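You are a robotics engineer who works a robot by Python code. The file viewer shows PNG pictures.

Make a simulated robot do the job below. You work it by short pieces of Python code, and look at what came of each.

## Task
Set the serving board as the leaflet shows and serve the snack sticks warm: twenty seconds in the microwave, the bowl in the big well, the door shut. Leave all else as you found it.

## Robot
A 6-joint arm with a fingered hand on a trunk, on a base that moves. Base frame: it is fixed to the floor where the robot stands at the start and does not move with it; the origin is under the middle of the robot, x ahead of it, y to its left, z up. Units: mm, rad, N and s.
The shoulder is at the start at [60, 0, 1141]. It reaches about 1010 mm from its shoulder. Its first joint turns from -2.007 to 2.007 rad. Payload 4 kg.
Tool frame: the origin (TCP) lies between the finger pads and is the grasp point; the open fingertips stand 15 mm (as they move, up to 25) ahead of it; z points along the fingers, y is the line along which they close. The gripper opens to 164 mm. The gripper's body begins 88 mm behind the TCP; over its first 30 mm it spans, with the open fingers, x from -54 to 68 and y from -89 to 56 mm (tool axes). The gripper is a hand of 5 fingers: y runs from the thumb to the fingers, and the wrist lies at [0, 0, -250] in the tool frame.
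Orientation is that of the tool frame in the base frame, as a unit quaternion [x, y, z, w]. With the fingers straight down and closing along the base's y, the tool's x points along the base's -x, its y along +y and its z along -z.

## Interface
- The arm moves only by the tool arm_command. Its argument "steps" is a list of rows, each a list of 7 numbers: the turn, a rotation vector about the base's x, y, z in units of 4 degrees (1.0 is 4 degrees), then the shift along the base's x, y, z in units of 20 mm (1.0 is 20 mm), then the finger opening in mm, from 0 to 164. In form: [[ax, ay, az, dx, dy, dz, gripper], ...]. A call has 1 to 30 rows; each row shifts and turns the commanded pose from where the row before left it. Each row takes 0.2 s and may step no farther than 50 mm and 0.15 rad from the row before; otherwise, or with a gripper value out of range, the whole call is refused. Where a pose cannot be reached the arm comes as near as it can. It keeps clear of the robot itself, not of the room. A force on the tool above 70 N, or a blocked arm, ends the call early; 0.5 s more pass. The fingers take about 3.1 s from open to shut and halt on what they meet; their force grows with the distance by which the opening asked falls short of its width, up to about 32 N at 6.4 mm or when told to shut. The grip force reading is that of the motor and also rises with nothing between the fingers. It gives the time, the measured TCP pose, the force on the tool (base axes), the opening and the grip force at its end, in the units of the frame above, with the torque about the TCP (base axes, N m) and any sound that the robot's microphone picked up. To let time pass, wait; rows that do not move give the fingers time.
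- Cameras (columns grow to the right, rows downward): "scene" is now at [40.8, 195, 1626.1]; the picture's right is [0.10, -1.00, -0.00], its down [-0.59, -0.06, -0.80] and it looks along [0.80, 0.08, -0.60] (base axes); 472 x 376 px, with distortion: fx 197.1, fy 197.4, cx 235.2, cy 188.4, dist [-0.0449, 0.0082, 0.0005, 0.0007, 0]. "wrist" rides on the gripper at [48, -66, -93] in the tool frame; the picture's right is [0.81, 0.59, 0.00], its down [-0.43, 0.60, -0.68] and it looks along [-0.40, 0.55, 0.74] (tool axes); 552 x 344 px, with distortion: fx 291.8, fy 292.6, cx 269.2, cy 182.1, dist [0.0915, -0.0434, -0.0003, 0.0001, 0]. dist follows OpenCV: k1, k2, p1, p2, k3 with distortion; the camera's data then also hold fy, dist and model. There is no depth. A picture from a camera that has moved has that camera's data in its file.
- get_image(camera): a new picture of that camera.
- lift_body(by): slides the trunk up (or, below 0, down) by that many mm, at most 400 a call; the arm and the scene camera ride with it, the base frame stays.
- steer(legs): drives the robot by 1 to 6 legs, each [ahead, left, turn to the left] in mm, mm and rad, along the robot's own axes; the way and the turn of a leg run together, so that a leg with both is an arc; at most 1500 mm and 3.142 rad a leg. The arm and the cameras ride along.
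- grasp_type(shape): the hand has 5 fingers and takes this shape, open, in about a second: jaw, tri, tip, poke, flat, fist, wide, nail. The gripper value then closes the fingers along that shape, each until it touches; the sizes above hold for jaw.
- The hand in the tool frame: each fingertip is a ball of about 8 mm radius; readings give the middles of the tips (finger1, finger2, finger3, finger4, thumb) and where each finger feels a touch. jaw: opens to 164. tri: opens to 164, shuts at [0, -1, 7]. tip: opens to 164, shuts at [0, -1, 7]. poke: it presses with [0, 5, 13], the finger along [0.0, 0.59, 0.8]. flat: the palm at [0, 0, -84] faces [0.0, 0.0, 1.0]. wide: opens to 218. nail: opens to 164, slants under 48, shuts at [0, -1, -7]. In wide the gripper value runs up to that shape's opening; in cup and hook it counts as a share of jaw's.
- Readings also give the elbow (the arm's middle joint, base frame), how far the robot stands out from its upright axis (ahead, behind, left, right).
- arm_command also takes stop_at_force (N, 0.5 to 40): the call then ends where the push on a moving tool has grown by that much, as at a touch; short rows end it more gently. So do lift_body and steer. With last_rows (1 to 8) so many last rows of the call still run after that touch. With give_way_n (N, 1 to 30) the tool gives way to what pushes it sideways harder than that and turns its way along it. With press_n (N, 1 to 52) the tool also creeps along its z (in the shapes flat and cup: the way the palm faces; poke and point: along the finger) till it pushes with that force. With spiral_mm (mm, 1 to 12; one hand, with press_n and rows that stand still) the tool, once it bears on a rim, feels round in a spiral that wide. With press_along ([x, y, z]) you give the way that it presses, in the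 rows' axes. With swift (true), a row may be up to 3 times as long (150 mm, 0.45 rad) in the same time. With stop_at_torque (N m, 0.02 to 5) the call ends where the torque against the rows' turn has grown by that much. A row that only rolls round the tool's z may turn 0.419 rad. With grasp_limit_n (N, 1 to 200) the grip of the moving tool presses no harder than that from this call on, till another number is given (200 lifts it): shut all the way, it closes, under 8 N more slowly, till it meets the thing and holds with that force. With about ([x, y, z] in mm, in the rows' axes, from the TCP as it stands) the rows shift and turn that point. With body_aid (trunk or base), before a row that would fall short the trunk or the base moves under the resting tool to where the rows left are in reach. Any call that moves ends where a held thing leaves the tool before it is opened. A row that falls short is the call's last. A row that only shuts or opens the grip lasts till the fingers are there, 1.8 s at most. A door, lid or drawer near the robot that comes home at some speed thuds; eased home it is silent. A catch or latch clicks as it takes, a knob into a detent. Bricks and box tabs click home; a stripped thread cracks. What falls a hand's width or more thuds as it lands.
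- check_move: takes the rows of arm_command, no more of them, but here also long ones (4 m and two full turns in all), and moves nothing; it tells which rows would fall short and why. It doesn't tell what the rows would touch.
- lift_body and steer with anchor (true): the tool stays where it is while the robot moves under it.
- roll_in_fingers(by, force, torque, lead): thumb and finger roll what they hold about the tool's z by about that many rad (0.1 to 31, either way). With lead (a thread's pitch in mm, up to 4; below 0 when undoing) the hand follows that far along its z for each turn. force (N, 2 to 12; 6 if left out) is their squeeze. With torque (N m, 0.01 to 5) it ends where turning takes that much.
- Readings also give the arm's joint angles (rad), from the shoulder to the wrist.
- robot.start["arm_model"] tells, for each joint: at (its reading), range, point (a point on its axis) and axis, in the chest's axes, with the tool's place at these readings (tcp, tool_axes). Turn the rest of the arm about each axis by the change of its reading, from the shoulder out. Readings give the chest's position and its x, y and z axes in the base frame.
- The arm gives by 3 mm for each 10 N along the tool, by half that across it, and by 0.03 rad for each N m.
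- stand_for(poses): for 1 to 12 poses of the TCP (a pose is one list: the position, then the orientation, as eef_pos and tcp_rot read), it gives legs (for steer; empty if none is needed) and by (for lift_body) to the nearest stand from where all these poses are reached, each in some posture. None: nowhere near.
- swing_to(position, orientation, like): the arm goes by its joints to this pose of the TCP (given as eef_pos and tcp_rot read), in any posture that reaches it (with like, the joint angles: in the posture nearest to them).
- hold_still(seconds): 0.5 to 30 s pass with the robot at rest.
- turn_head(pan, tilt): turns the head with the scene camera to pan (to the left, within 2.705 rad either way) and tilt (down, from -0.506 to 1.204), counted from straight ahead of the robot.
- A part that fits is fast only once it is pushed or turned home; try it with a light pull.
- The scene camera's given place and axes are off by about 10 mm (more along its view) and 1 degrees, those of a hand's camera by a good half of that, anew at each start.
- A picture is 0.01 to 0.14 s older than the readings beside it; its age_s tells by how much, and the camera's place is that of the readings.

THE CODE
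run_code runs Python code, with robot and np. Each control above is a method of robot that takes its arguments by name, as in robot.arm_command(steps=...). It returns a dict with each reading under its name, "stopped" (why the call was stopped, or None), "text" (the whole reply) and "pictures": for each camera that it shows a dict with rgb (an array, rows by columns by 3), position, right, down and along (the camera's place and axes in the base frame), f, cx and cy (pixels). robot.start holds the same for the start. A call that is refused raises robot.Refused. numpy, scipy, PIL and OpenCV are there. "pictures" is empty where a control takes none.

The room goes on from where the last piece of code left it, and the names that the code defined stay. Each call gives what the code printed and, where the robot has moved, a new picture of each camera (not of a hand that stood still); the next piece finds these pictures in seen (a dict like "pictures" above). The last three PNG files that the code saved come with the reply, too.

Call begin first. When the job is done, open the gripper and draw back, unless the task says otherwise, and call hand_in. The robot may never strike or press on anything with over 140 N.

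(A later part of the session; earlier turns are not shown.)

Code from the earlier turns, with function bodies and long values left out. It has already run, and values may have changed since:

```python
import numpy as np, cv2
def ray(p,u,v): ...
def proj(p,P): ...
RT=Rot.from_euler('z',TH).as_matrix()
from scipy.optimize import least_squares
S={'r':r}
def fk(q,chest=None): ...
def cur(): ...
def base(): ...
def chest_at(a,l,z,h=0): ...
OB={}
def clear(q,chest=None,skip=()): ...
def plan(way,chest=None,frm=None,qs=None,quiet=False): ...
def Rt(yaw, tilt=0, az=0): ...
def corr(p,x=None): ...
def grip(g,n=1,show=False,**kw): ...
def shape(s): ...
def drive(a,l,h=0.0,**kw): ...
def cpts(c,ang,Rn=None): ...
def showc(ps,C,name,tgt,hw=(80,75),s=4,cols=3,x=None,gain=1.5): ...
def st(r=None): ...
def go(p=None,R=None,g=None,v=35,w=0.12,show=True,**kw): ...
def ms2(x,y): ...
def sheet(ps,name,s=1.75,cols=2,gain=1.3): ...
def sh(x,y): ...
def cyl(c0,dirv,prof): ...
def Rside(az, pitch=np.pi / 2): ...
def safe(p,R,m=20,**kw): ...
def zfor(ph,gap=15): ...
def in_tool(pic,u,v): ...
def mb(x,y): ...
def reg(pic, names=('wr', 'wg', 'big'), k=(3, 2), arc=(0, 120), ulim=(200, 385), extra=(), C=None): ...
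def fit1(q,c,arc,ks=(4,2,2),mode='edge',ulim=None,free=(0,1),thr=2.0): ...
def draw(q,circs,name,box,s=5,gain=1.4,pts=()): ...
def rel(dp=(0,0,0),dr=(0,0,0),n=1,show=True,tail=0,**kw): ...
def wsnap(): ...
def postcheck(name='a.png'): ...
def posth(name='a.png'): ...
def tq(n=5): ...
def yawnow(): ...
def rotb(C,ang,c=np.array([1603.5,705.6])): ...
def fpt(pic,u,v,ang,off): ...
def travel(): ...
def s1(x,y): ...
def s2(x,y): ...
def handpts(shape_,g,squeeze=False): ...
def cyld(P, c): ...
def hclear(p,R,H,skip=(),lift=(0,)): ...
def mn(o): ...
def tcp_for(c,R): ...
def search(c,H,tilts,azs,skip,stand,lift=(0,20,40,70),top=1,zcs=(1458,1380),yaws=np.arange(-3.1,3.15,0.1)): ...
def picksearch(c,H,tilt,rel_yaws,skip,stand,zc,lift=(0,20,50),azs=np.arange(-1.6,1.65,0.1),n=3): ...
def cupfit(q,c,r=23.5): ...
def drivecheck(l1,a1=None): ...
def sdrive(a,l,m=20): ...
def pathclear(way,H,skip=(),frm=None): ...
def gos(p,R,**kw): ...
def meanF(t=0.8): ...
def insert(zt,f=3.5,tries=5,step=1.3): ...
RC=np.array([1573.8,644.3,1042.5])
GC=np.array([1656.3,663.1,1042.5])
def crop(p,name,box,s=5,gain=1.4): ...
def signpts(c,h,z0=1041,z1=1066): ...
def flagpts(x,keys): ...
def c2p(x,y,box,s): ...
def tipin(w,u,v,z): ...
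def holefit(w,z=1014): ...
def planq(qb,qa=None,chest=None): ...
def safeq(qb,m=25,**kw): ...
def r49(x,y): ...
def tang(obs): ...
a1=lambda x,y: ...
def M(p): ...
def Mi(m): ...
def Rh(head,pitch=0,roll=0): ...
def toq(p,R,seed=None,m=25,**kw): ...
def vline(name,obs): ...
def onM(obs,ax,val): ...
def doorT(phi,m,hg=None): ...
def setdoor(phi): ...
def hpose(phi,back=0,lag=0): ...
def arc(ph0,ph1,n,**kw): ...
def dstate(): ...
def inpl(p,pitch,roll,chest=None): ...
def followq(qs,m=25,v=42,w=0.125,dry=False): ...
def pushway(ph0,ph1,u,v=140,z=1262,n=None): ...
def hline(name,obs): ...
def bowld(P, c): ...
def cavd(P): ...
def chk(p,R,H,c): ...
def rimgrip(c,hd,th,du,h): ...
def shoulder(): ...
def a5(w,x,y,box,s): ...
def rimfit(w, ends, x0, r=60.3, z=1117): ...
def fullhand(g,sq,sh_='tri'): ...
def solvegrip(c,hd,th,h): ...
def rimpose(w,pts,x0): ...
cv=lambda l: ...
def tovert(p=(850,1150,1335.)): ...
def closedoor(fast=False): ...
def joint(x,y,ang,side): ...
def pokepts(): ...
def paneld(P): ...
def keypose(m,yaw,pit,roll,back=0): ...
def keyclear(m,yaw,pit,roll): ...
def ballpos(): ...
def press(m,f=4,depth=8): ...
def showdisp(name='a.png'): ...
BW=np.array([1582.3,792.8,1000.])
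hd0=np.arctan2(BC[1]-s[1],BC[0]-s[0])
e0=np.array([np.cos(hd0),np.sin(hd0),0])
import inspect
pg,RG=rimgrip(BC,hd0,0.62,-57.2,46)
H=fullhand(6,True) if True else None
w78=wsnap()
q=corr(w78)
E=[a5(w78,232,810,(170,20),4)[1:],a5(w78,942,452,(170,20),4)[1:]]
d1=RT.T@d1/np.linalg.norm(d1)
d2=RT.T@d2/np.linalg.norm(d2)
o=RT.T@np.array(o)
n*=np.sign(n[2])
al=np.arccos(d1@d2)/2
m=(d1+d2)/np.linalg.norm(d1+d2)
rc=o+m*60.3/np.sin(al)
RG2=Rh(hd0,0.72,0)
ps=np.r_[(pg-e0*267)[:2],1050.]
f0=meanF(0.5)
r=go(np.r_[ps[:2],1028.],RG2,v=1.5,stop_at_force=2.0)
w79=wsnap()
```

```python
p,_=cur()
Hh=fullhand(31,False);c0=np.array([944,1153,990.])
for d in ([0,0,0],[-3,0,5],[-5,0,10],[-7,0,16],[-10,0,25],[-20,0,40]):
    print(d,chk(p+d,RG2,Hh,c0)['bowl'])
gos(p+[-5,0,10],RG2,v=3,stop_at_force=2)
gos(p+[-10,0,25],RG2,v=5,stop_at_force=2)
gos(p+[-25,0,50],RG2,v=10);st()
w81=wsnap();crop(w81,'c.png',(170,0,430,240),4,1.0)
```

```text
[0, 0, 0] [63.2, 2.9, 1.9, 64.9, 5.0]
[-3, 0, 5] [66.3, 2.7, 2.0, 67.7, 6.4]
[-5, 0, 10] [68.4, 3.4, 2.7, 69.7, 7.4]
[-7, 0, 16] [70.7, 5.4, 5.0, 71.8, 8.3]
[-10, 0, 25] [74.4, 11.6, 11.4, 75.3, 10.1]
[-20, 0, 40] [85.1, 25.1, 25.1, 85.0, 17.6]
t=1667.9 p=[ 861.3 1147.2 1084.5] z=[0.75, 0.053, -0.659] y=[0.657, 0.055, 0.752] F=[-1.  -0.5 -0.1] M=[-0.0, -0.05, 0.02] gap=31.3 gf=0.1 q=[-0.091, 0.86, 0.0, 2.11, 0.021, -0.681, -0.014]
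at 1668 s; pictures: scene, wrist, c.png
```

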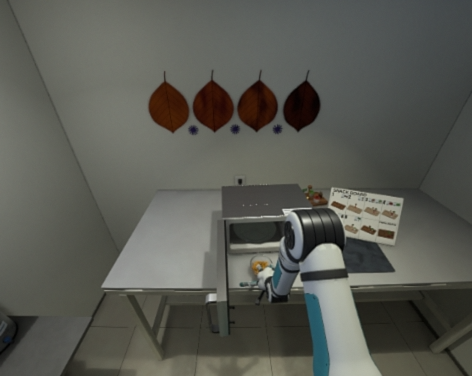

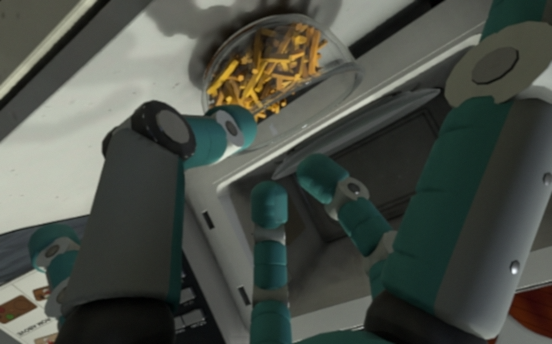

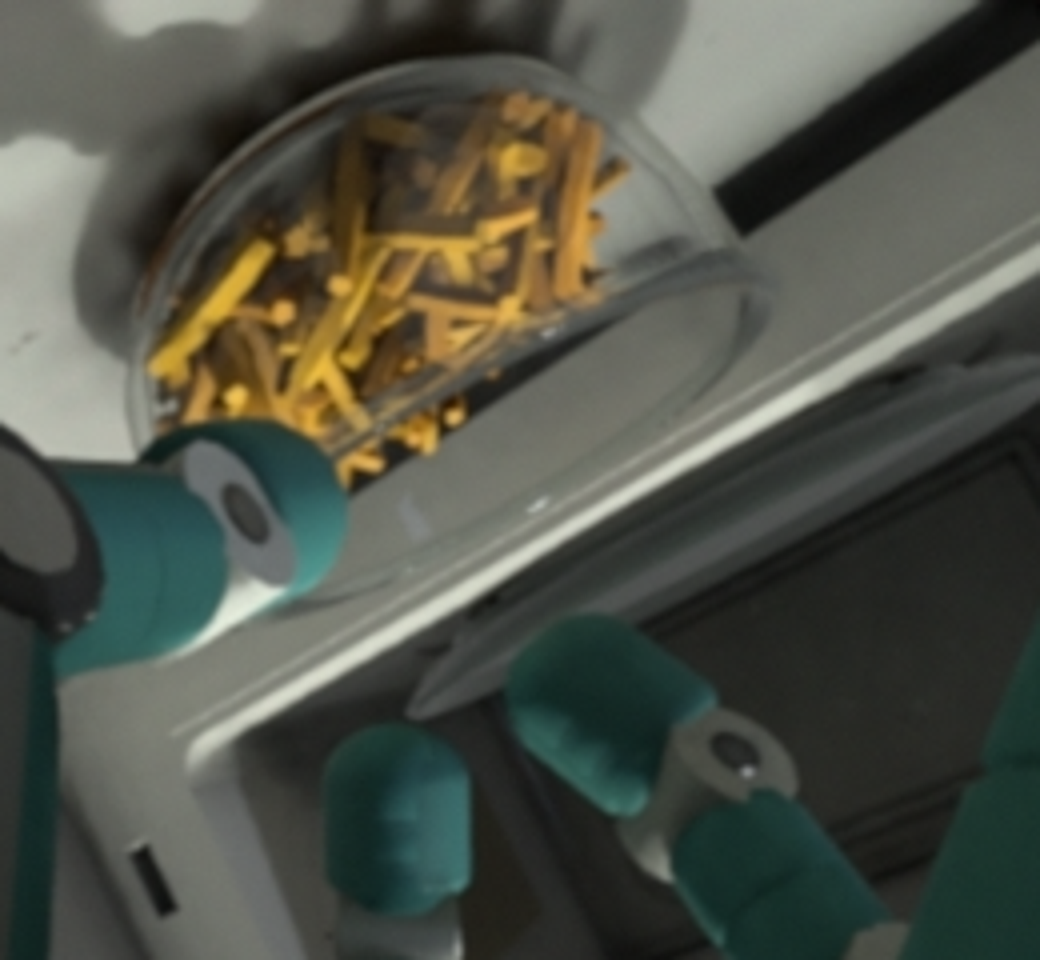

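```python
print(OB)
qs=[inpl(np.array([880,1149,1120.]),0.95,0),inpl(np.array([915,1151,1130.]),1.3,0),inpl(np.array([940,1153,1130.]),1.56,0)]
print([(np.round(q,2),round(e,1)) for q,e in qs])
followq([q for q,e in qs],dry=True)
print(inpl(np.array([944,1153,1040.]),np.pi/2,0))
```

```text
{'leaf': (array([1246.8,  466.2, 1124.8]), array([[ 0.3,  0.5,  0.8],
       [ 0.9, -0.2, -0.3],
       [ 0. ,  0.9, -0.5]]), array([213., 155.,   6.])), 'wall': (array([1890.,  500., 1500.]), array([[1., 0., 0.],
       [0., 1., 0.],
       [0., 0., 1.]]), array([ 100., 3000., 2000.])), 'rwall': (array([1000., -560., 1500.]), array([[1., 0., 0.],
       [0., 1., 0.],
       [0., 0., 1.]]), array([3000.,  100., 2000.])), 'table': (array([1330.,  750.,  938.]), array([[1., 0., 0.],
       [0., 1., 0.],
       [0., 0., 1.]]), array([ 465., 1210.,   50.])), 'parts': (array([1620.,   97., 1030.]), array([[1., 0., 0.],
       [0., 1., 0.],
       [0., 0., 1.]]), array([20., 48., 38.])), 'post': (array([1603.5,  705.7, 1075. ]), array([[1., 0., 0.],
       [0., 1., 0.],
       [0., 0., 1.]]), array([14., 14., 61.])), 'door': (array([ 835.1, 1349.6, 1140. ]), array([[ 0.1,  1. ,  0. ],
       [-1. ,  0.1, -0. ],
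       [-0. ,  0. ,  1. ]]), array([ 18., 206., 135.])), 'handle': (array([ 650.3, 1376.1, 1142. ]), array([[ 0.1,  1. ,  0. ],
       [-1. ,  0.1, -0. ],
       [-0. ,  0. ,  1. ]]), array([ 20.,  15., 120.])), 'panel': (array([1046.1,  899.7, 1140. ]), array([[ 1. , -0.1,  0. ],
       [ 0.1,  1. ,  0. ],
       [ 0. ,  0. ,  1. ]]), array([ 28.,  48., 135.])), 'mw': (array([1228.1, 1118.2, 1133. ]), array([[ 1. , -0.1,  0. ],
       [ 0.1,  1. ,  0. ],
       [ 0. ,  0. ,  1. ]]), array([171., 255., 143.]))}
[(array([-0.1,  0.7,  0. ,  2. ,  0. , -0.2,  0. ]), np.float64(0.1)), (array([-0.1,  0.8,  0. ,  1.6,  0. ,  0.4,  0. ]), np.float64(0.2)), (array([-0.1,  1. ,  0. ,  1.2,  0. ,  0.9,  0. ]), np.float64(0.3))]
{'table': (67, 'f4'), 'door': (63, 'f0'), 'handle': (157, 'cam'), 'panel': (129, 'f3'), 'mw': (55, 'palm')}
(array([-0.1,  1.2,  0. ,  1.1,  0. ,  0.8,  0. ]), np.float64(0.26890256938637885))
at 1668 s; pictures: none, as the robot has not moved
```

```python
followq([q for q,e in qs],m=20)
shape('jaw');st()
w82=wsnap()
from PIL import Image
crop(w82,'c.png',(150,20,450,280),4,1.0)
```

```text
t=1670.4 p=[ 941.3 1152.8 1130.7] z=[0.003, 0.005, -1.0] y=[0.997, 0.081, 0.004] F=[-0.3  1.3 -0.1] M=[-0.01, 0.04, 0.01] gap=31.3 gf=0.0 q=[-0.082, 1.011, 0.0, 1.206, 0.009, 0.918, -0.007]
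t=1671.3 p=[ 941.2 1153.  1130.6] z=[0.005, 0.004, -1.0] y=[0.997, 0.081, 0.005] F=[ 0.4  1.2 -0.8] M=[-0.02, 0.0, -0.01] gap=154.4 gf=0.1 q=[-0.082, 1.011, 0.0, 1.206, 0.009, 0.916, -0.007]
at 1671 s; pictures: scene, wrist, c.png
```

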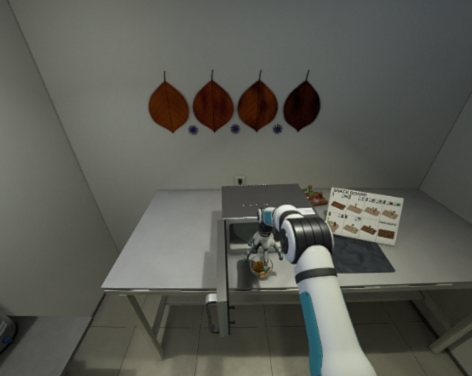

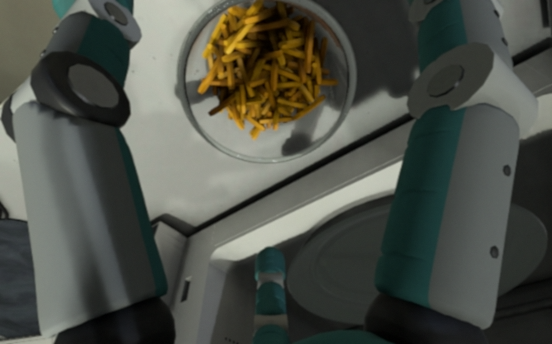

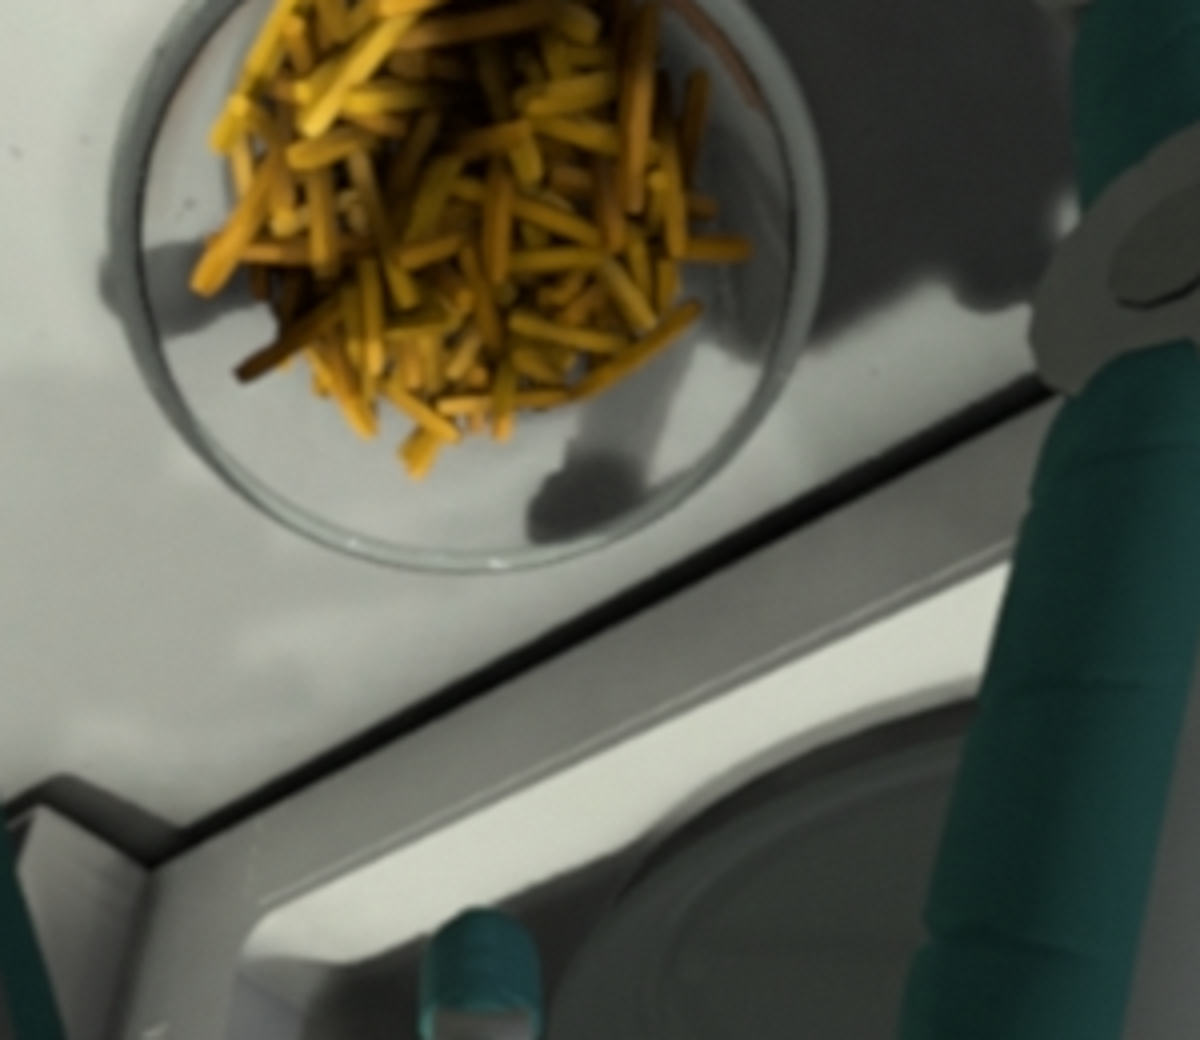

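```python
q=corr(w82)
pts=np.array([a5(w82,x,y,(150,0),4)[1:] for x,y in [(107,210),(122,120),(158,45),(128,335),(180,445),(280,530),(400,569),(500,573),(620,538),(720,468),(792,360),(828,230),(816,130),(770,35)]])
def fr(x,r=60.3):
    uv=proj(q,cpts([*x,r],np.linspace(0,6.283,1440)));return [np.linalg.norm(uv-p,axis=1).min() for p in pts]
def fr2(x,r=60.3):
    o=[];
    for p in pts:
        O,d=ray(q,*p);O=RT.T@O;d=RT.T@d;P=O+d*(x[2]-O[2])/d[2];o.append(np.linalg.norm(P[:2]-x[:2])-r)
    return o
s=least_squares(fr2,[944,1153,1047]);print(s.x,np.round(s.fun,1))
s2=least_squares(lambda x:fr2(np.r_[x,1047]),[944,1153]);print(s2.x,np.round(s2.fun,1))
print(S['r']['fingertips'])
```

```text
[ 935.5 1157.4 1034.1] [ 0.1 -0.4 -1.2  0.1  1.6  1.  -0.8 -0.9 -0.9 -0.1  0.1  1.1  0.6 -0.6]
[ 929.  1161.5] [-4.1 -5.  -6.1 -3.4 -1.3 -1.2 -2.6 -2.7 -3.  -2.8 -3.5 -3.3 -4.3 -5.8]
[[85.7, -27.4, 5.3], [51.2, 71.7, 7.3], [-52.5, 70.4, 6.8], [-87.7, -28.2, 6.1], [0.1, -87.6, 7.9]]
at 1671 s; pictures: none, as the robot has not moved
```

```python
RC_=Rt(hd0)
gos([936,1157,1078],RC_,g=164,v=15);st()
w83=wsnap();crop(w83,'c.png',(130,0,430,260),4,1.0)
```

```text
t=1673.3 p=[ 934.8 1157.8 1076.1] z=[0.005, 0.004, -1.0] y=[0.997, 0.081, 0.005] F=[0.2 0.2 0. ] M=[0.01, 0.01, 0.0] gap=163.5 gf=0.0 q=[-0.089, 1.094, 0.0, 1.203, 0.009, 0.838, 0.0]
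at 1673 s; pictures: scene, wrist, c.png
```

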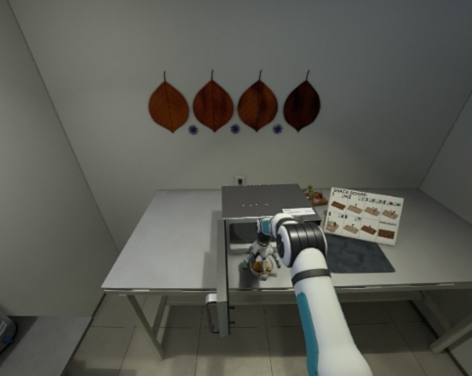

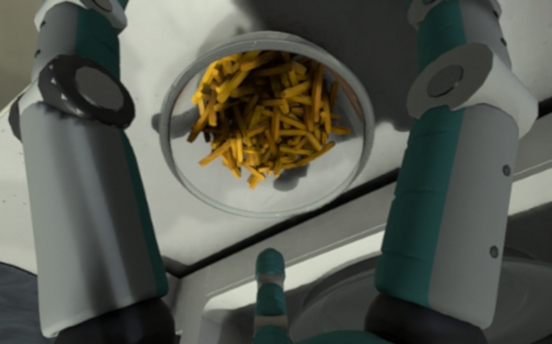

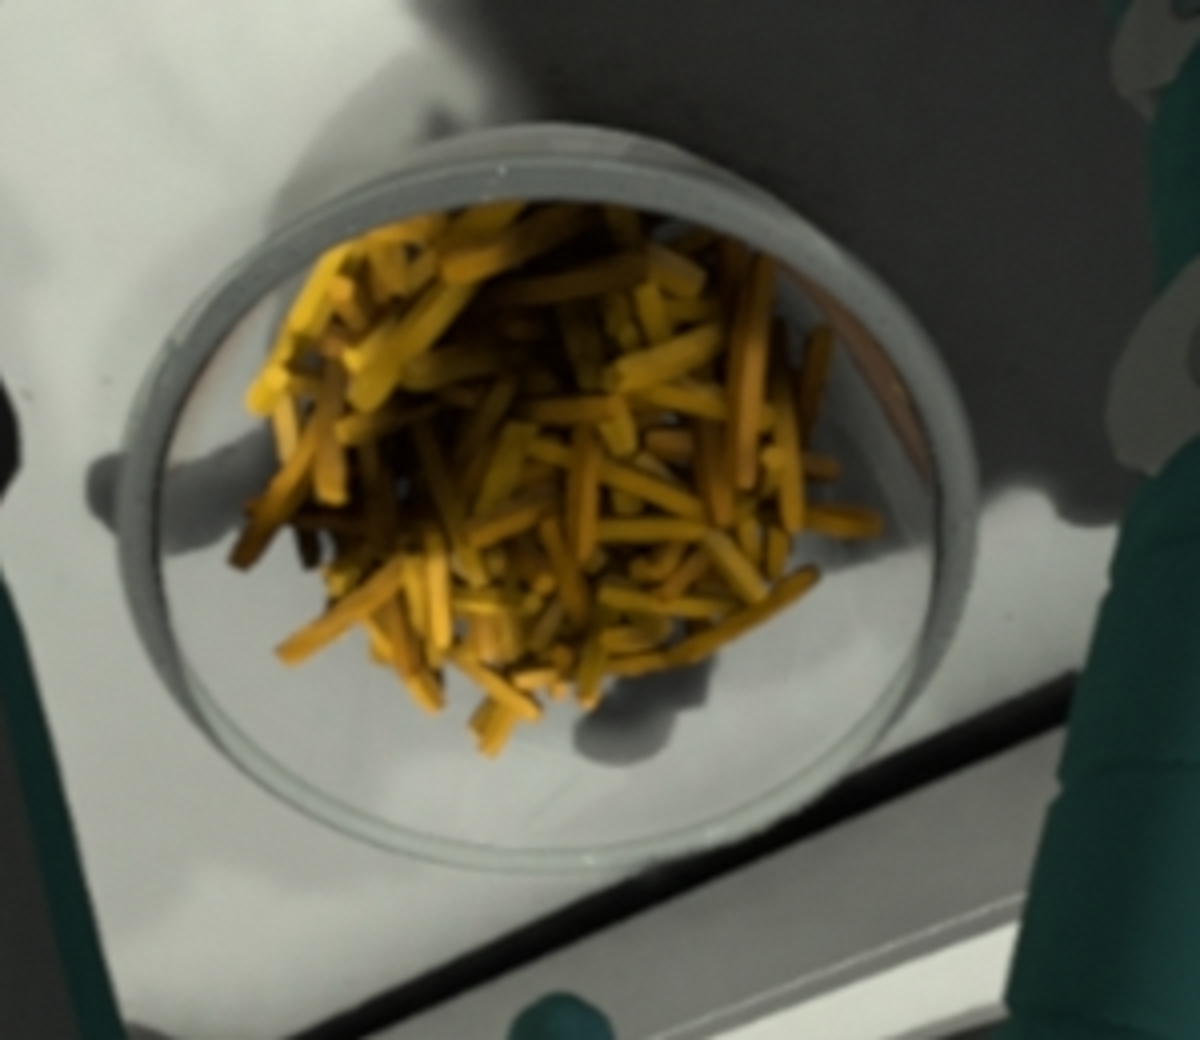

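```python
pts3=np.array([a5(w83,x,y,(130,0),4)[1:] for x,y in [(117,520),(130,420),(170,335),(260,245),(370,182),(500,152),(640,160),(790,212),(890,300),(960,410),(978,520),(955,630),(890,735),(740,845),(560,875),(400,855),(280,800),(180,705),(130,605)]])
def res(q,pts,x,r):
    o=[]
    for p in pts:
        O,d=ray(q,*p);O=RT.T@O;d=RT.T@d;P=O+d*(x[2]-O[2])/d[2];o.append(np.linalg.norm(P[:2]-x[:2])-r)
    return o
q2,q3=corr(w82),corr(w83)
s=least_squares(lambda x:res(q2,pts,x[:3],x[3])+res(q3,pts3,x[:3],x[3]),[940,1155,1045,60]);print(s.x,np.round(s.fun,1))
s3=least_squares(lambda x:res(q3,pts3,x[:3],60.3),[940,1155,1045]);print(s3.x,np.round(s3.fun,1))
s3=least_squares(lambda x:res(q3,pts3,np.r_[x[:2],1046],x[2]),[940,1155,60]);print(s3.x,np.round(s3.fun,1))
print(RT.T@q2['position'],RT.T@q3['position'])
```

```text
[ 918.2 1168.2 1083.3   44.5] [ 1.8  1.7  1.3  1.4  2.   1.1 -0.7 -1.  -1.  -0.1  0.4  1.7  1.7  1.1 -1.5 -1.2 -0.9 -0.8 -0.4 -0.3 -0.4 -0.3 -0.9 -0.8 -0.8 -0.7 -0.2  1.4 -0.1 -0.2 -0.6
 -1.2 -1.5]
[ 943.  1153.9 1047.1] [-0.7 -0.2  0.2  0.3  0.7  0.8  0.6  0.4 -0.6 -0.6 -0.8 -0.9 -0.3  1.9  0.2  0.2 -0.1 -0.6 -0.8]
[ 943.8 1153.4   60.8] [-0.7 -0.2  0.2  0.3  0.8  0.8  0.6  0.4 -0.6 -0.6 -0.8 -0.9 -0.3  1.9  0.2  0.2 -0.  -0.6 -0.8]
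[ 859.2 1202.8 1234.6] [ 853.2 1207.4 1180.7]
at 1673 s; pictures: none, as the robot has not moved
```

```python
BT=np.array([943.3,1153.7,990.])
gos(BT+[0,0,70],RC_,g=140,v=8)
gos(BT+[0,0,50],RC_,g=140,v=4,stop_at_force=2);st()
grip(124,1);st()
r=grip(90,4,grasp_limit_n=4);st()
w84=wsnap()
```

```text
t=1676.5 p=[ 941.7 1151.  1039.5] z=[-0.008, -0.004, -1.0] y=[0.996, 0.083, -0.008] F=[ 0.5 -0.   0.2] M=[-0.01, 0.02, -0.03] gap=141.3 gf=0.0 q=[-0.084, 1.196, 0.0, 1.108, -0.005, 0.841, 0.002]
t=1678.2 p=[ 941.7 1151.  1039.7] z=[-0.008, -0.004, -1.0] y=[0.996, 0.083, -0.008] F=[-0.4  0.2 -0.2] M=[0.02, 0.01, -0.04] gap=122.7 gf=0.0 q=[-0.084, 1.196, 0.0, 1.108, -0.005, 0.841, 0.002]
   >> mean force: [0.05, 0.1, 0.03]
t=1679.9 p=[ 941.8 1151.  1039.4] z=[-0.008, -0.004, -1.0] y=[0.996, 0.083, -0.008] F=[1.  1.  0.6] M=[-0.01, 0.01, 0.03] gap=111.5 gf=4.0 q=[-0.084, 1.196, 0.0, 1.11, -0.005, 0.84, 0.002]
   >> mean force: [0.24, -0.07, 0.1]
   >> touch: [[52.8, -20.0, 6.3], [35.2, 44.2, 6.6], [-34.7, 46.1, 5.3], [-54.5, -18.6, 6.2], [-0.3, -59.0, -5.9]]
at 1680 s; pictures: scene, wrist
```

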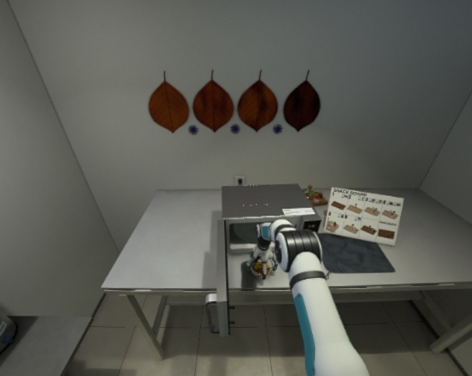

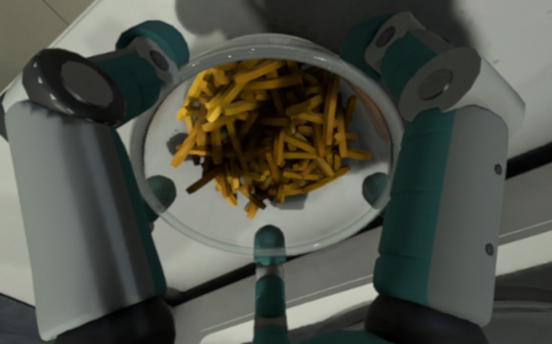

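```python
r=grip(90,3,grasp_limit_n=12);st();print(r['fingertips'])
p,R=cur()
gos(p+[0,0,15],RC_,v=4);st();print(meanF(0.6));print(S['r']['fingertips'],S['r']['touch'])
w85=wsnap()
```

```text
t=1680.7 p=[ 942.  1151.5 1038.8] z=[-0.008, -0.004, -1.0] y=[0.996, 0.083, -0.008] F=[0.3 0.2 0.3] M=[0.01, -0.03, 0.0] gap=108.4 gf=12.0 q=[-0.084, 1.196, 0.0, 1.11, -0.005, 0.84, 0.002]
   >> mean force: [-0.12, 0.04, 0.21]
   >> touch: [[52.7, -19.3, 6.2], [35.3, 44.8, 5.5], [-34.3, 44.7, 5.6], [-53.4, -19.5, 5.0], [0.5, -58.9, -3.8]]
[[57.6, -19.7, 6.5], [37.0, 49.5, 6.5], [-37.1, 49.4, 6.6], [-58.6, -19.5, 5.5], [0.4, -63.1, 5.5]]
t=1682.3 p=[ 941.8 1154.  1056.1] z=[0.001, 0.002, -1.0] y=[0.997, 0.072, 0.001] F=[-0.4  0.4 -1.9] M=[0.0, 0.0, 0.02] gap=108.5 gf=12.2 q=[-0.084, 1.159, 0.0, 1.136, 0.003, 0.843, 0.005]
   >> touch: [[53.7, -18.7, 5.5], [35.4, 44.5, 6.3], [-35.3, 44.8, 5.8], [-53.9, -19.1, 5.7], [0.2, -59.2, -4.2]]
[ 0.1 -0.1 -2.3]
[[57.6, -19.7, 6.5], [37.0, 50.3, 6.2], [-36.8, 48.9, 6.7], [-58.6, -19.5, 5.5], [-0.1, -62.8, 7.0]] [[53.3, -18.6, 6.0], [35.0, 45.5, 5.7], [-34.9, 44.8, 6.2], [-54.4, -19.2, 5.2], [-0.5, -58.1, -3.9]]
at 1683 s; pictures: scene, wrist
```

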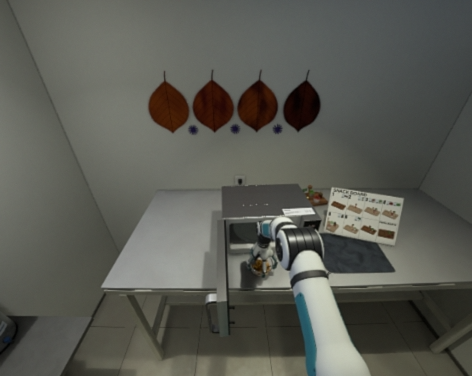

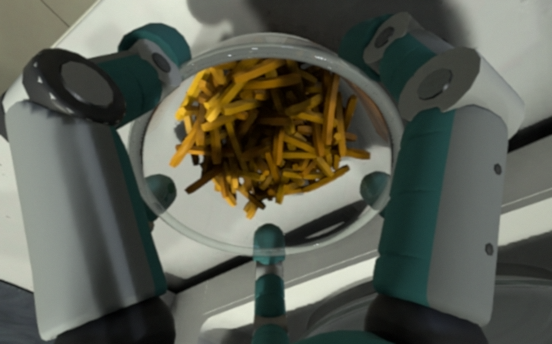

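```python
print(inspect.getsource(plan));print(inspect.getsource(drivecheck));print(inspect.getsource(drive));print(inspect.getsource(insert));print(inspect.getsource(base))
print(base(),BW)
print(plan([(np.array([925,1152,1150.]),RC_),(np.array([900,1150,1360.]),RC_)]))
```

```text
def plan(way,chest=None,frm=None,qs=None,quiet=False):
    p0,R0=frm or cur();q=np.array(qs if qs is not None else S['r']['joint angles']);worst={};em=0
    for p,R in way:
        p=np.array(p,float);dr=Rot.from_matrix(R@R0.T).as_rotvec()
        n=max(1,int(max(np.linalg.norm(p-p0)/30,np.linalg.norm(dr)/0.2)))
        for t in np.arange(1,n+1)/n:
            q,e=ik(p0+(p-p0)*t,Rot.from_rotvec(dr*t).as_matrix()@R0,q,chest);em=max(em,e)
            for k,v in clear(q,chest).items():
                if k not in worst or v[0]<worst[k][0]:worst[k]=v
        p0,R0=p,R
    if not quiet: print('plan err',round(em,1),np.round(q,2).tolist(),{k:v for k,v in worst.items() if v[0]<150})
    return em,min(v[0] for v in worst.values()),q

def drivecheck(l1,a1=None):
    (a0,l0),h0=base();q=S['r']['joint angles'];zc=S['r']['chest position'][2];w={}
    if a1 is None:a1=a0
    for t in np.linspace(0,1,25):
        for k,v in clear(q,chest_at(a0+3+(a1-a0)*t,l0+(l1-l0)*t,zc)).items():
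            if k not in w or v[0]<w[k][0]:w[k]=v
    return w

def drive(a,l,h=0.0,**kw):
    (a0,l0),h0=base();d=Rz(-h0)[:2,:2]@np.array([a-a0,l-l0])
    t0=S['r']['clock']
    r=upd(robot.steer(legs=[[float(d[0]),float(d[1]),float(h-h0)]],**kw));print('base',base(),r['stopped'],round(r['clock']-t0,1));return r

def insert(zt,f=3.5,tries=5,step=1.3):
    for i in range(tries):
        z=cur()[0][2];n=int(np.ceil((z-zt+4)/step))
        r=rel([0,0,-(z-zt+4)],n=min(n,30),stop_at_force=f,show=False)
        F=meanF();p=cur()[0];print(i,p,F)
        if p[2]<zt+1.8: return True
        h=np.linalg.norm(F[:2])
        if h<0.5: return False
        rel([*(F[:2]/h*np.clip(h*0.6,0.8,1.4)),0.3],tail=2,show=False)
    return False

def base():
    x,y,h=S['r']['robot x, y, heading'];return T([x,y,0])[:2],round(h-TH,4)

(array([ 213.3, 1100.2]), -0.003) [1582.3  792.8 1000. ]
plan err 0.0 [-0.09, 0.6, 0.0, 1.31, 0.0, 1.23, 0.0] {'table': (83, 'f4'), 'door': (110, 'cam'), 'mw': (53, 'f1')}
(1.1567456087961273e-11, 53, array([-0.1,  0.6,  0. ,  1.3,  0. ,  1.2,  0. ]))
at 1683 s; pictures: none, as the robot has not moved
```

```python
gos([925,1152,1150.],RC_,v=20)
gos([900,1150,1360.],RC_,v=25);st()
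print(drivecheck(680,400))
q=S['r']['joint angles'];zc=S['r']['chest position'][2]
for a in (400,500,600,700,815):
    ch=chest_at(a+3,680,zc);print(a,np.round(fk(q,ch)[0]),{k:v for k,v in clear(q,ch).items() if v[0]<200})
ch=chest_at(818,680,zc);RW=Rt(-0.3)
p1=fk(q,ch)
print(plan([(BW+[0,0,360],RW),(BW+[0,0,50],RW)],chest=ch,frm=p1[:2]))
```

```text
t=1687.8 p=[ 901.8 1148.4 1359. ] z=[-0.003, 0.002, -1.0] y=[0.997, 0.081, -0.003] F=[-0.3 -0.3 -1.5] M=[-0.02, 0.04, 0.01] gap=109.5 gf=12.0 q=[-0.082, 0.607, 0.0, 1.302, 0.002, 1.234, -0.003]
   >> touch: [[52.4, -18.2, 5.3], [34.8, 44.0, 6.0], [-35.2, 44.0, 6.0], [-54.4, -20.4, 5.6], [0.3, -59.7, -5.0]]
{'leaf': (255, 'f2'), 'wall': (636, 'f2'), 'rwall': (1065, 'upper'), 'table': (357, 'f3'), 'parts': (767, 'f2'), 'post': (492, 'f2'), 'door': (140, 'f0'), 'handle': (263, 'f0'), 'panel': (71, 'f2'), 'mw': (70, 'f2')}
400 [1087.  732. 1362.] {'panel': (94, 'f0'), 'mw': (94, 'f0')}
500 [1187.  732. 1362.] {'leaf': (173, 'f2'), 'panel': (124, 'f0'), 'mw': (97, 'f0')}
600 [1287.  732. 1362.] {'leaf': (109, 'f2'), 'mw': (101, 'f0')}
700 [1387.  732. 1362.] {'leaf': (89, 'f3'), 'mw': (106, 'f0')}
815 [1502.  732. 1362.] {'leaf': (126, 'f4'), 'mw': (123, 'f0')}
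plan err 5.7 [-0.16, 1.34, 0.0, 0.79, 0.0, 1.01, 0.46] {'leaf': (132, 'fore'), 'wall': (134, 'f1'), 'table': (45, 'f3'), 'post': (7, 'f2'), 'mw': (92, 'cam')}
(5.687364175309699, 7, array([-0.2,  1.3,  0. ,  0.8,  0. ,  1. ,  0.5]))
at 1688 s; pictures: scene, wrist
```

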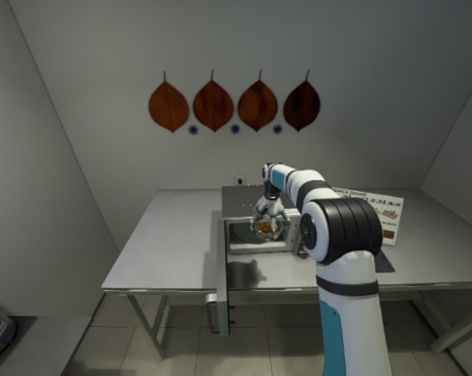

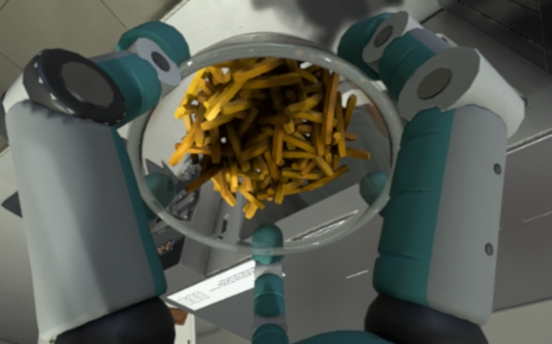

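```python
sdrive(400,680,m=60);st();print(S['r']['finger_gap'])
```

```text
base (array([414.6, 675.6]), 0.005) None 3.2
t=1691.0 p=[1100.8  732.2 1359.9] z=[-0.005, 0.003, -1.0] y=[0.996, 0.092, -0.005] F=[ 0.3  0.3 -2. ] M=[0.02, -0.01, 0.03] gap=109.5 gf=12.0 q=[-0.082, 0.609, 0.0, 1.302, 0.002, 1.234, -0.003]
   >> touch: [[53.0, -20.5, 5.6], [35.3, 43.7, 6.4], [-35.1, 43.8, 6.5], [-53.7, -21.1, 5.3], [-0.5, -59.9, -5.5]]
109.5
at 1691 s; pictures: scene, wrist
```

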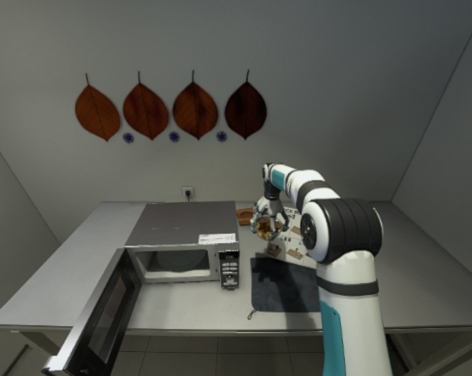

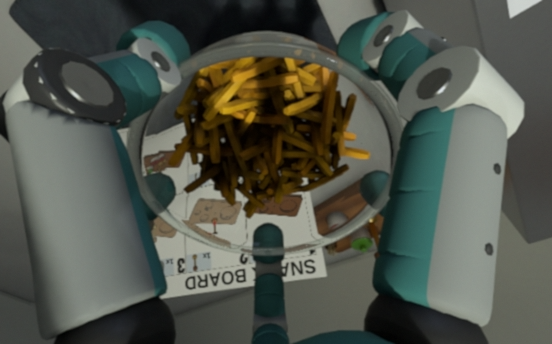

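```python
sdrive(770,676,m=60)
sdrive(810,678,m=60);st()
p,R=cur()
print(plan([(np.array([1545,765,1290.]),Rt(-0.1)),(BW+[0,0,200],RW),(BW+[0,0,50],RW)]))
```

```text
base (array([768.4, 675.4]), 0.01) None 3.2
base (array([812.8, 678.6]), -0.002) None 1.4
t=1695.6 p=[1499.9  729.5 1357.5] z=[-0.004, 0.001, -1.0] y=[0.997, 0.083, -0.004] F=[ 0.6 -0.1 -2.4] M=[-0.02, -0.01, -0.03] gap=109.4 gf=12.1 q=[-0.082, 0.609, 0.0, 1.3, 0.002, 1.234, -0.002]
   >> touch: [[53.4, -20.2, 5.9], [34.9, 44.0, 5.6], [-34.3, 44.5, 6.7], [-53.8, -19.9, 6.1], [0.6, -60.3, -5.4]]
plan err 0.0 [-0.16, 1.35, 0.0, 0.78, 0.0, 1.02, 0.46] {'leaf': (122, 'f3'), 'wall': (135, 'f1'), 'table': (45, 'f3'), 'post': (7, 'f2'), 'mw': (91, 'fore')}
(7.323490315660502e-13, 7, array([-0.2,  1.3,  0. ,  0.8,  0. ,  1. ,  0.5]))
at 1696 s; pictures: scene, wrist
```

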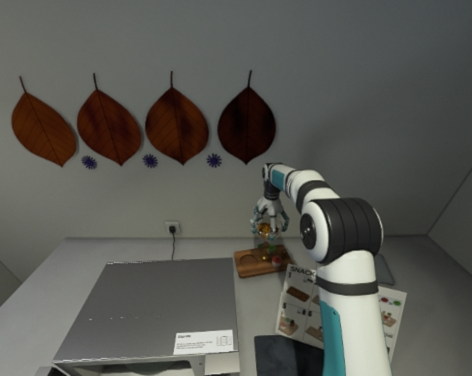

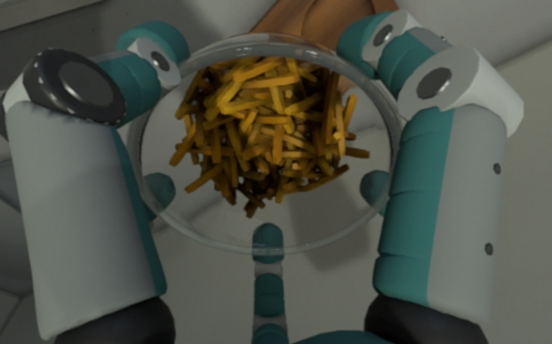

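```python
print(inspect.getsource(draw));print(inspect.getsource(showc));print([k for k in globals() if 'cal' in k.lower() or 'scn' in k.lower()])
safe(np.array([1545,765,1290.]),Rt(-0.1),m=40,v=20)
w86=wsnap()
safe(BW+[0,0,235],RW,m=40,v=20)
w87=wsnap()
circs=[[*BW[:2],1014,51],[1603.5,705.7,1136,10],[*RC[:2],1050,25],[*GC[:2],1050,25]]
draw(corr(w86),circs,'a.png',(100,0,452,344),3,1.4)
draw(corr(w87),circs,'b.png',(100,0,452,344),3,1.4)
```

```text
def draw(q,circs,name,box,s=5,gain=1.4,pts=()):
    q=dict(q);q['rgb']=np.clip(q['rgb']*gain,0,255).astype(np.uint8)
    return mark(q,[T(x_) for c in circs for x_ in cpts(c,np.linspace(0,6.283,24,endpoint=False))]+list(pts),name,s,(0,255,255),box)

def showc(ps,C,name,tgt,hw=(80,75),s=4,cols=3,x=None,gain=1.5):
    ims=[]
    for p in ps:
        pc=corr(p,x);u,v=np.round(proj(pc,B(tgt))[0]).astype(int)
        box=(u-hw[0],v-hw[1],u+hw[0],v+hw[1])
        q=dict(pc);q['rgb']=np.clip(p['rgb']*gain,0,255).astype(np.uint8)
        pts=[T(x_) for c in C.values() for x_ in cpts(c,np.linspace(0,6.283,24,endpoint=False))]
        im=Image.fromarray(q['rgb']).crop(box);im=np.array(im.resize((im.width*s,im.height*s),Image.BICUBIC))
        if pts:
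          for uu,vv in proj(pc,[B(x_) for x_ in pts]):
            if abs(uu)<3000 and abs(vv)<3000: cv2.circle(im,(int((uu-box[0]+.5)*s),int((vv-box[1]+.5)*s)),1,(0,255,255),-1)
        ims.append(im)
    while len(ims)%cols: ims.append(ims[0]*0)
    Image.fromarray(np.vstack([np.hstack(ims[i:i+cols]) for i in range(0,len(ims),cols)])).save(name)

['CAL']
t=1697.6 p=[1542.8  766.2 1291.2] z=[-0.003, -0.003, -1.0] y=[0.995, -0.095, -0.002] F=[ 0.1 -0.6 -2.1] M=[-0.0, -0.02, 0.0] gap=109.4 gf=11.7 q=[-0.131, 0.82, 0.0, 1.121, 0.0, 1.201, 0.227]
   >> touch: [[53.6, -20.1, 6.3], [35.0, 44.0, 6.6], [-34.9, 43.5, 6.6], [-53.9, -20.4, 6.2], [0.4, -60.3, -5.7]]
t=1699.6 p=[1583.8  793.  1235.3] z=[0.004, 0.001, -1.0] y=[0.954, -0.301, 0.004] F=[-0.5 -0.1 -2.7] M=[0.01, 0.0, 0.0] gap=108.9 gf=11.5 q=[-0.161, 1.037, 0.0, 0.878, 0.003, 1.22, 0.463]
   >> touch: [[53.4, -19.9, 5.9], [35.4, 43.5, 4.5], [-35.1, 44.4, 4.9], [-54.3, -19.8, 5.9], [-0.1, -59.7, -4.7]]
at 1700 s; pictures: scene, wrist, a.png, b.png
```

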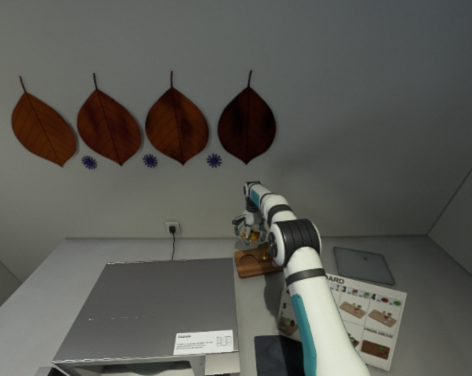

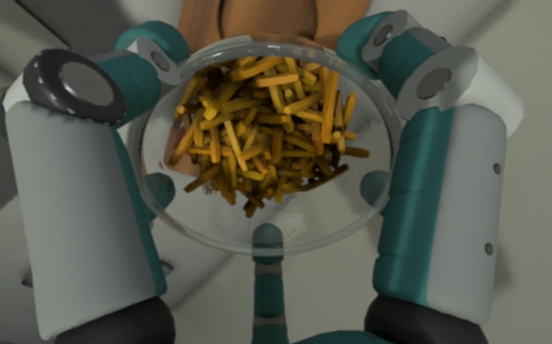

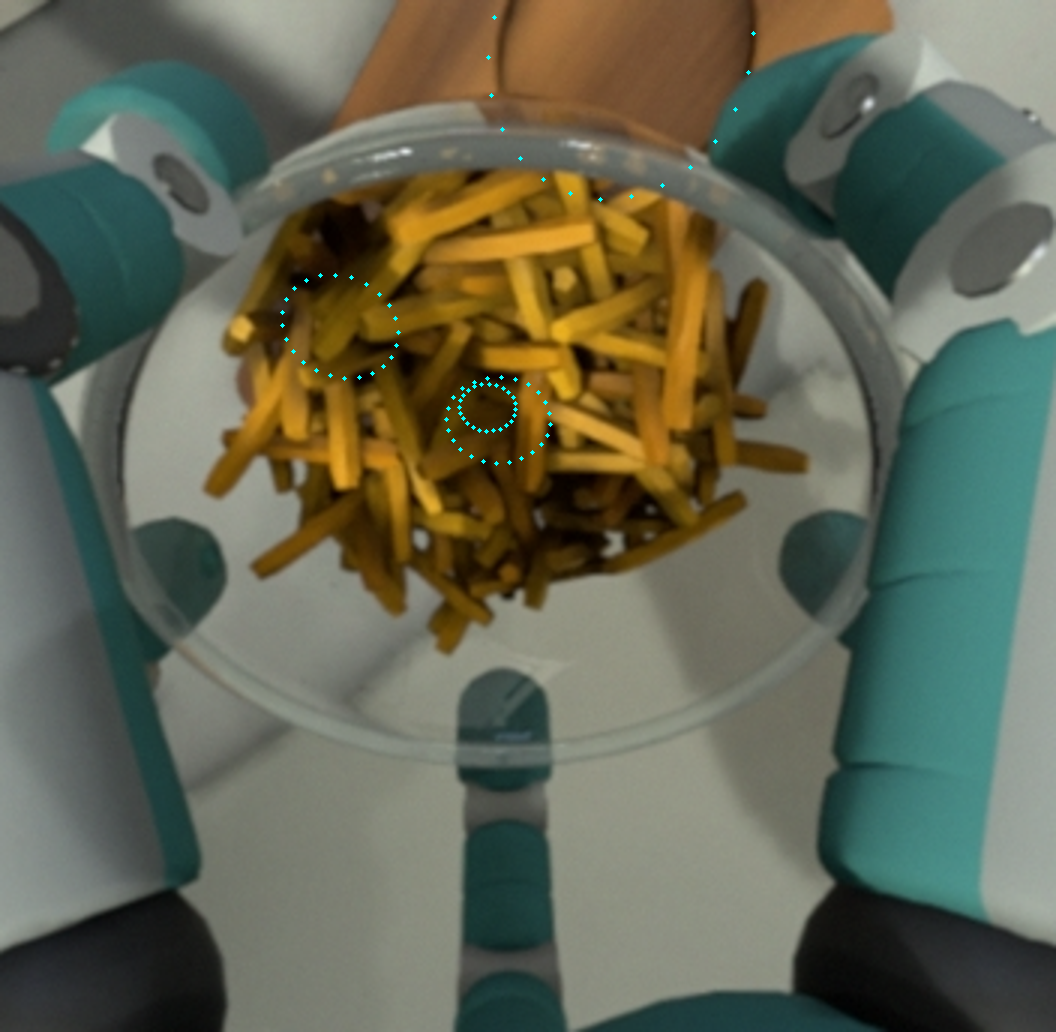

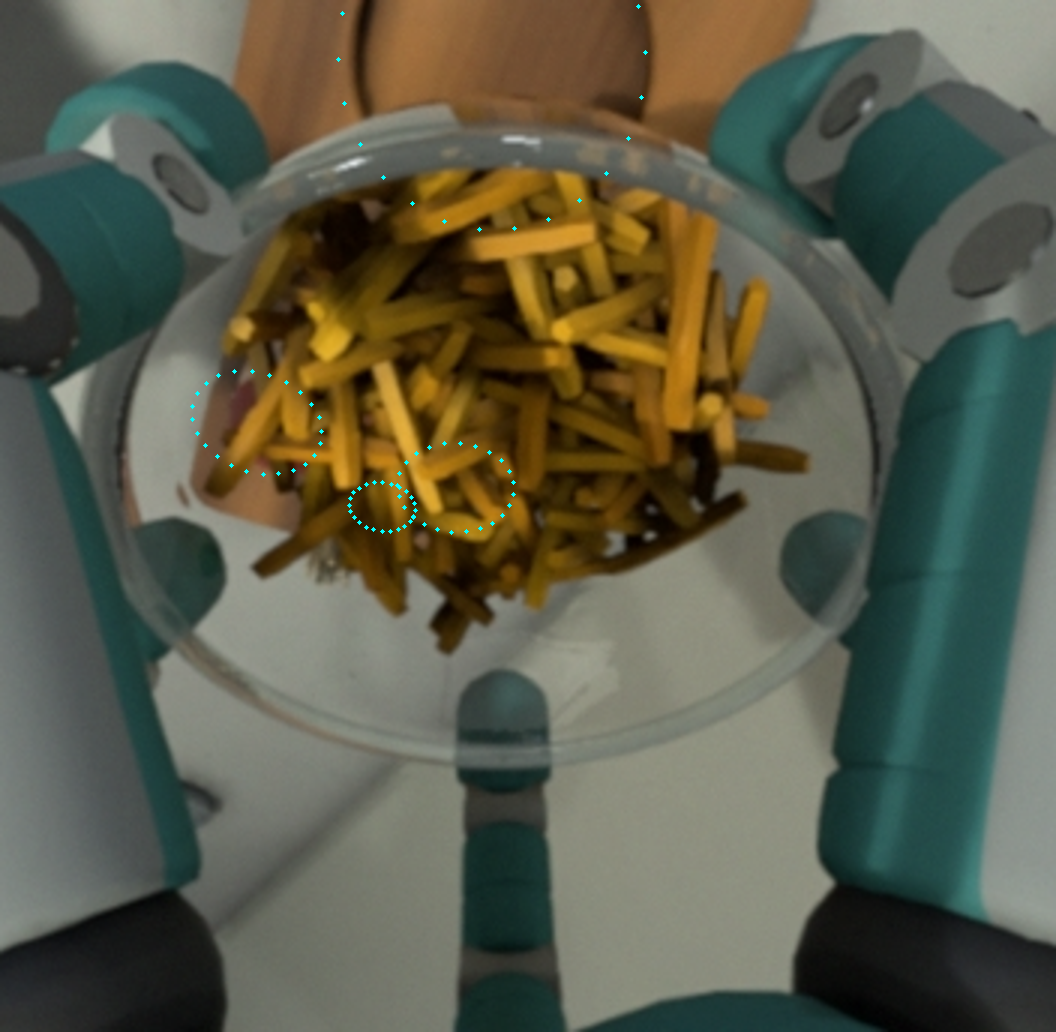

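```python
crop(w86,'a.png',(200,0,380,60),7,1.6);crop(w87,'b.png',(180,0,360,60),7,1.6)
a=Image.open('a.png');b=Image.open('b.png');im=Image.new('RGB',(a.width,a.height*2));im.paste(a,(0,0));im.paste(b,(0,a.height));im.save('c.png')
import os;os.remove('a.png');os.remove('b.png')
print(w86['tp'],w87['tp'],w86.get('age_s'),w87.get('age_s'))
```

```text
[1543.4  766.2 1291.1] [1583.8  793.7 1235. ] 0.08 0.085
at 1700 s; pictures: c.png
```

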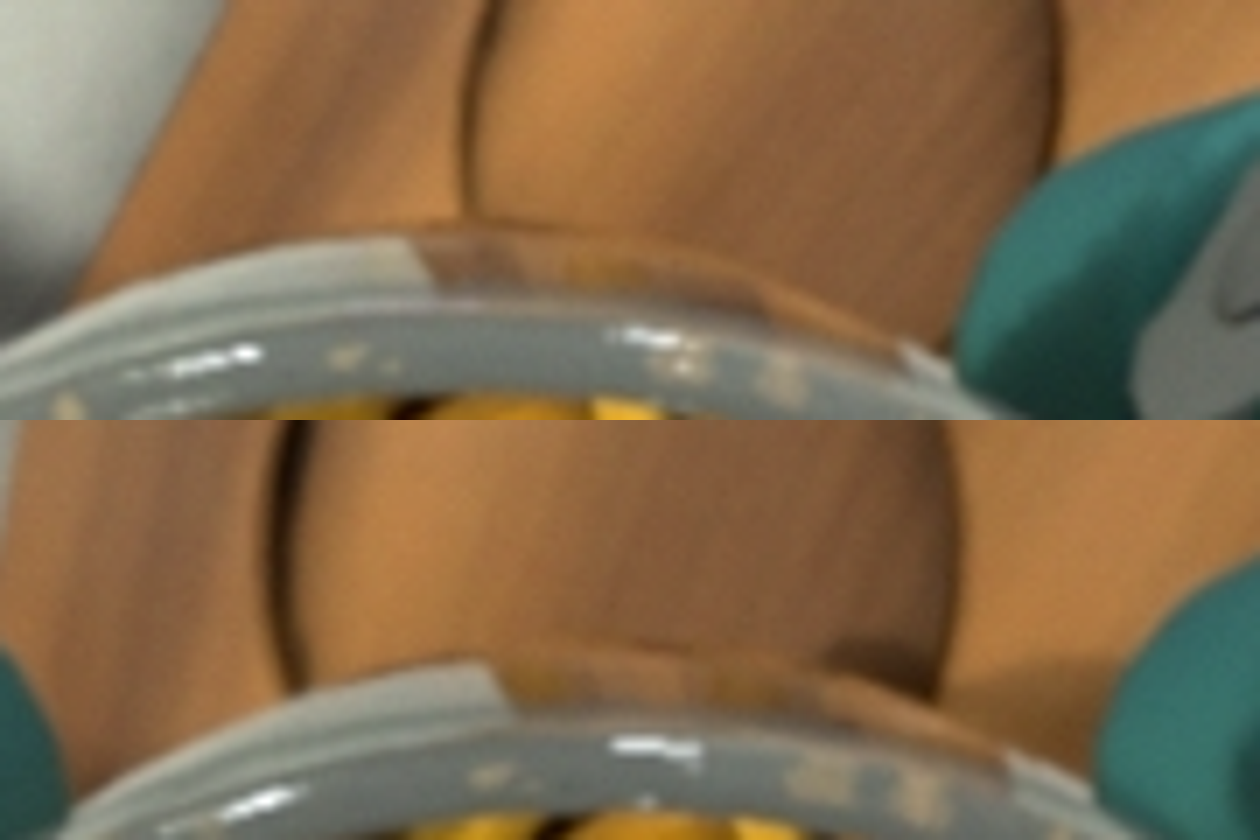

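```python
pa=np.array([a5(w86,x,y,(200,0),7)[1:] for x,y in [(483,5),(466,70),(459,140),(461,205),(1060,8),(1065,70),(1058,150)]])
pb=np.array([a5(w87,x,y-420,(180,0),7)[1:] for x,y in [(279,425),(265,490),(261,560),(266,630),(280,685),(948,425),(960,490),(964,560),(957,630),(940,695)]])
for w,P in ((w86,pa),(w87,pb)):
    s=least_squares(lambda x:res(corr(w),P,np.r_[x[:2],1014],x[2]),[1582,793,51]);print(s.x,np.round(s.fun,1))
# bowl in hand from w87 (b.png crop 100,0 x3)
pr=np.array([a5(w87,x,y,(100,0),3)[1:] for x,y in [(83,440),(100,340),(160,258),(260,185),(380,137),(500,122),(620,137),(760,200),(850,285),(905,400),(830,650),(700,735),(510,767),(350,745),(210,675)]])
s=least_squares(lambda x:res(corr(w87),pr,x,60.3),w87['tp']+[0,0,7]);print(s.x-w87['tp'],np.round(s.fun,1))
```

```text
[1583.3  794.8   50. ] [ 0.1 -0.1 -0.2  0.2  0.  -0.1  0. ]
[1584.9  795.    50.1] [-0.1 -0.1 -0.1  0.2  0.1  0.2 -0.  -0.  -0.1 -0.1]
[-1.3  2.2  7.9] [-0.5  0.4  0.3  0.3  0.7  0.8  0.5 -0.4 -1.2 -1.6  0.5  1.8 -0.1 -0.5 -1.1]
at 1700 s; pictures: none, as the robot has not moved
```

```python
PW=np.array([1585.3,793.4,1049.5])
post=np.array([1605.7,707.9]);flag=np.array([1663.2,724.2])
for g in (109,120,128,134):
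    Hh=handpts('jaw',g);P=PW+Hh[:,:3]@RW.T
    dp=np.linalg.norm(P[:,:2]-post,axis=1)-Hh[:,3];df=np.linalg.norm(P[:,:2]-flag,axis=1)-Hh[:,3]
    print(g,'post axis',dp[P[:,2]<1150].min().round(1),'flag axis',df[P[:,2]<1090].min().round(1))
gos(np.r_[PW[:2],1195],RW,v=15)
gos(np.r_[PW[:2],1075],RW,v=5,stop_at_force=2.5);st()
w88=wsnap();crop(w88,'c.png',(100,0,452,344),3,1.4)
```

```text
109 post axis 25.5 flag axis 26.4
120 post axis 25.2 flag axis 25.1
128 post axis 24.9 flag axis 24.1
134 post axis 24.8 flag axis 23.1
t=1706.4 p=[1584.1  794.3 1076.2] z=[0.001, 0.001, -1.0] y=[0.956, -0.294, 0.001] F=[-0.2 -0.2 -2.1] M=[-0.02, -0.02, 0.0] gap=108.8 gf=11.8 q=[-0.164, 1.304, 0.0, 0.791, 0.002, 1.045, 0.459]
   >> touch: [[53.3, -19.7, 6.2], [35.3, 43.5, 5.6], [-34.8, 43.4, 5.3], [-53.4, -20.1, 6.4], [0.3, -59.3, -5.0]]
at 1706 s; pictures: scene, wrist, c.png
```

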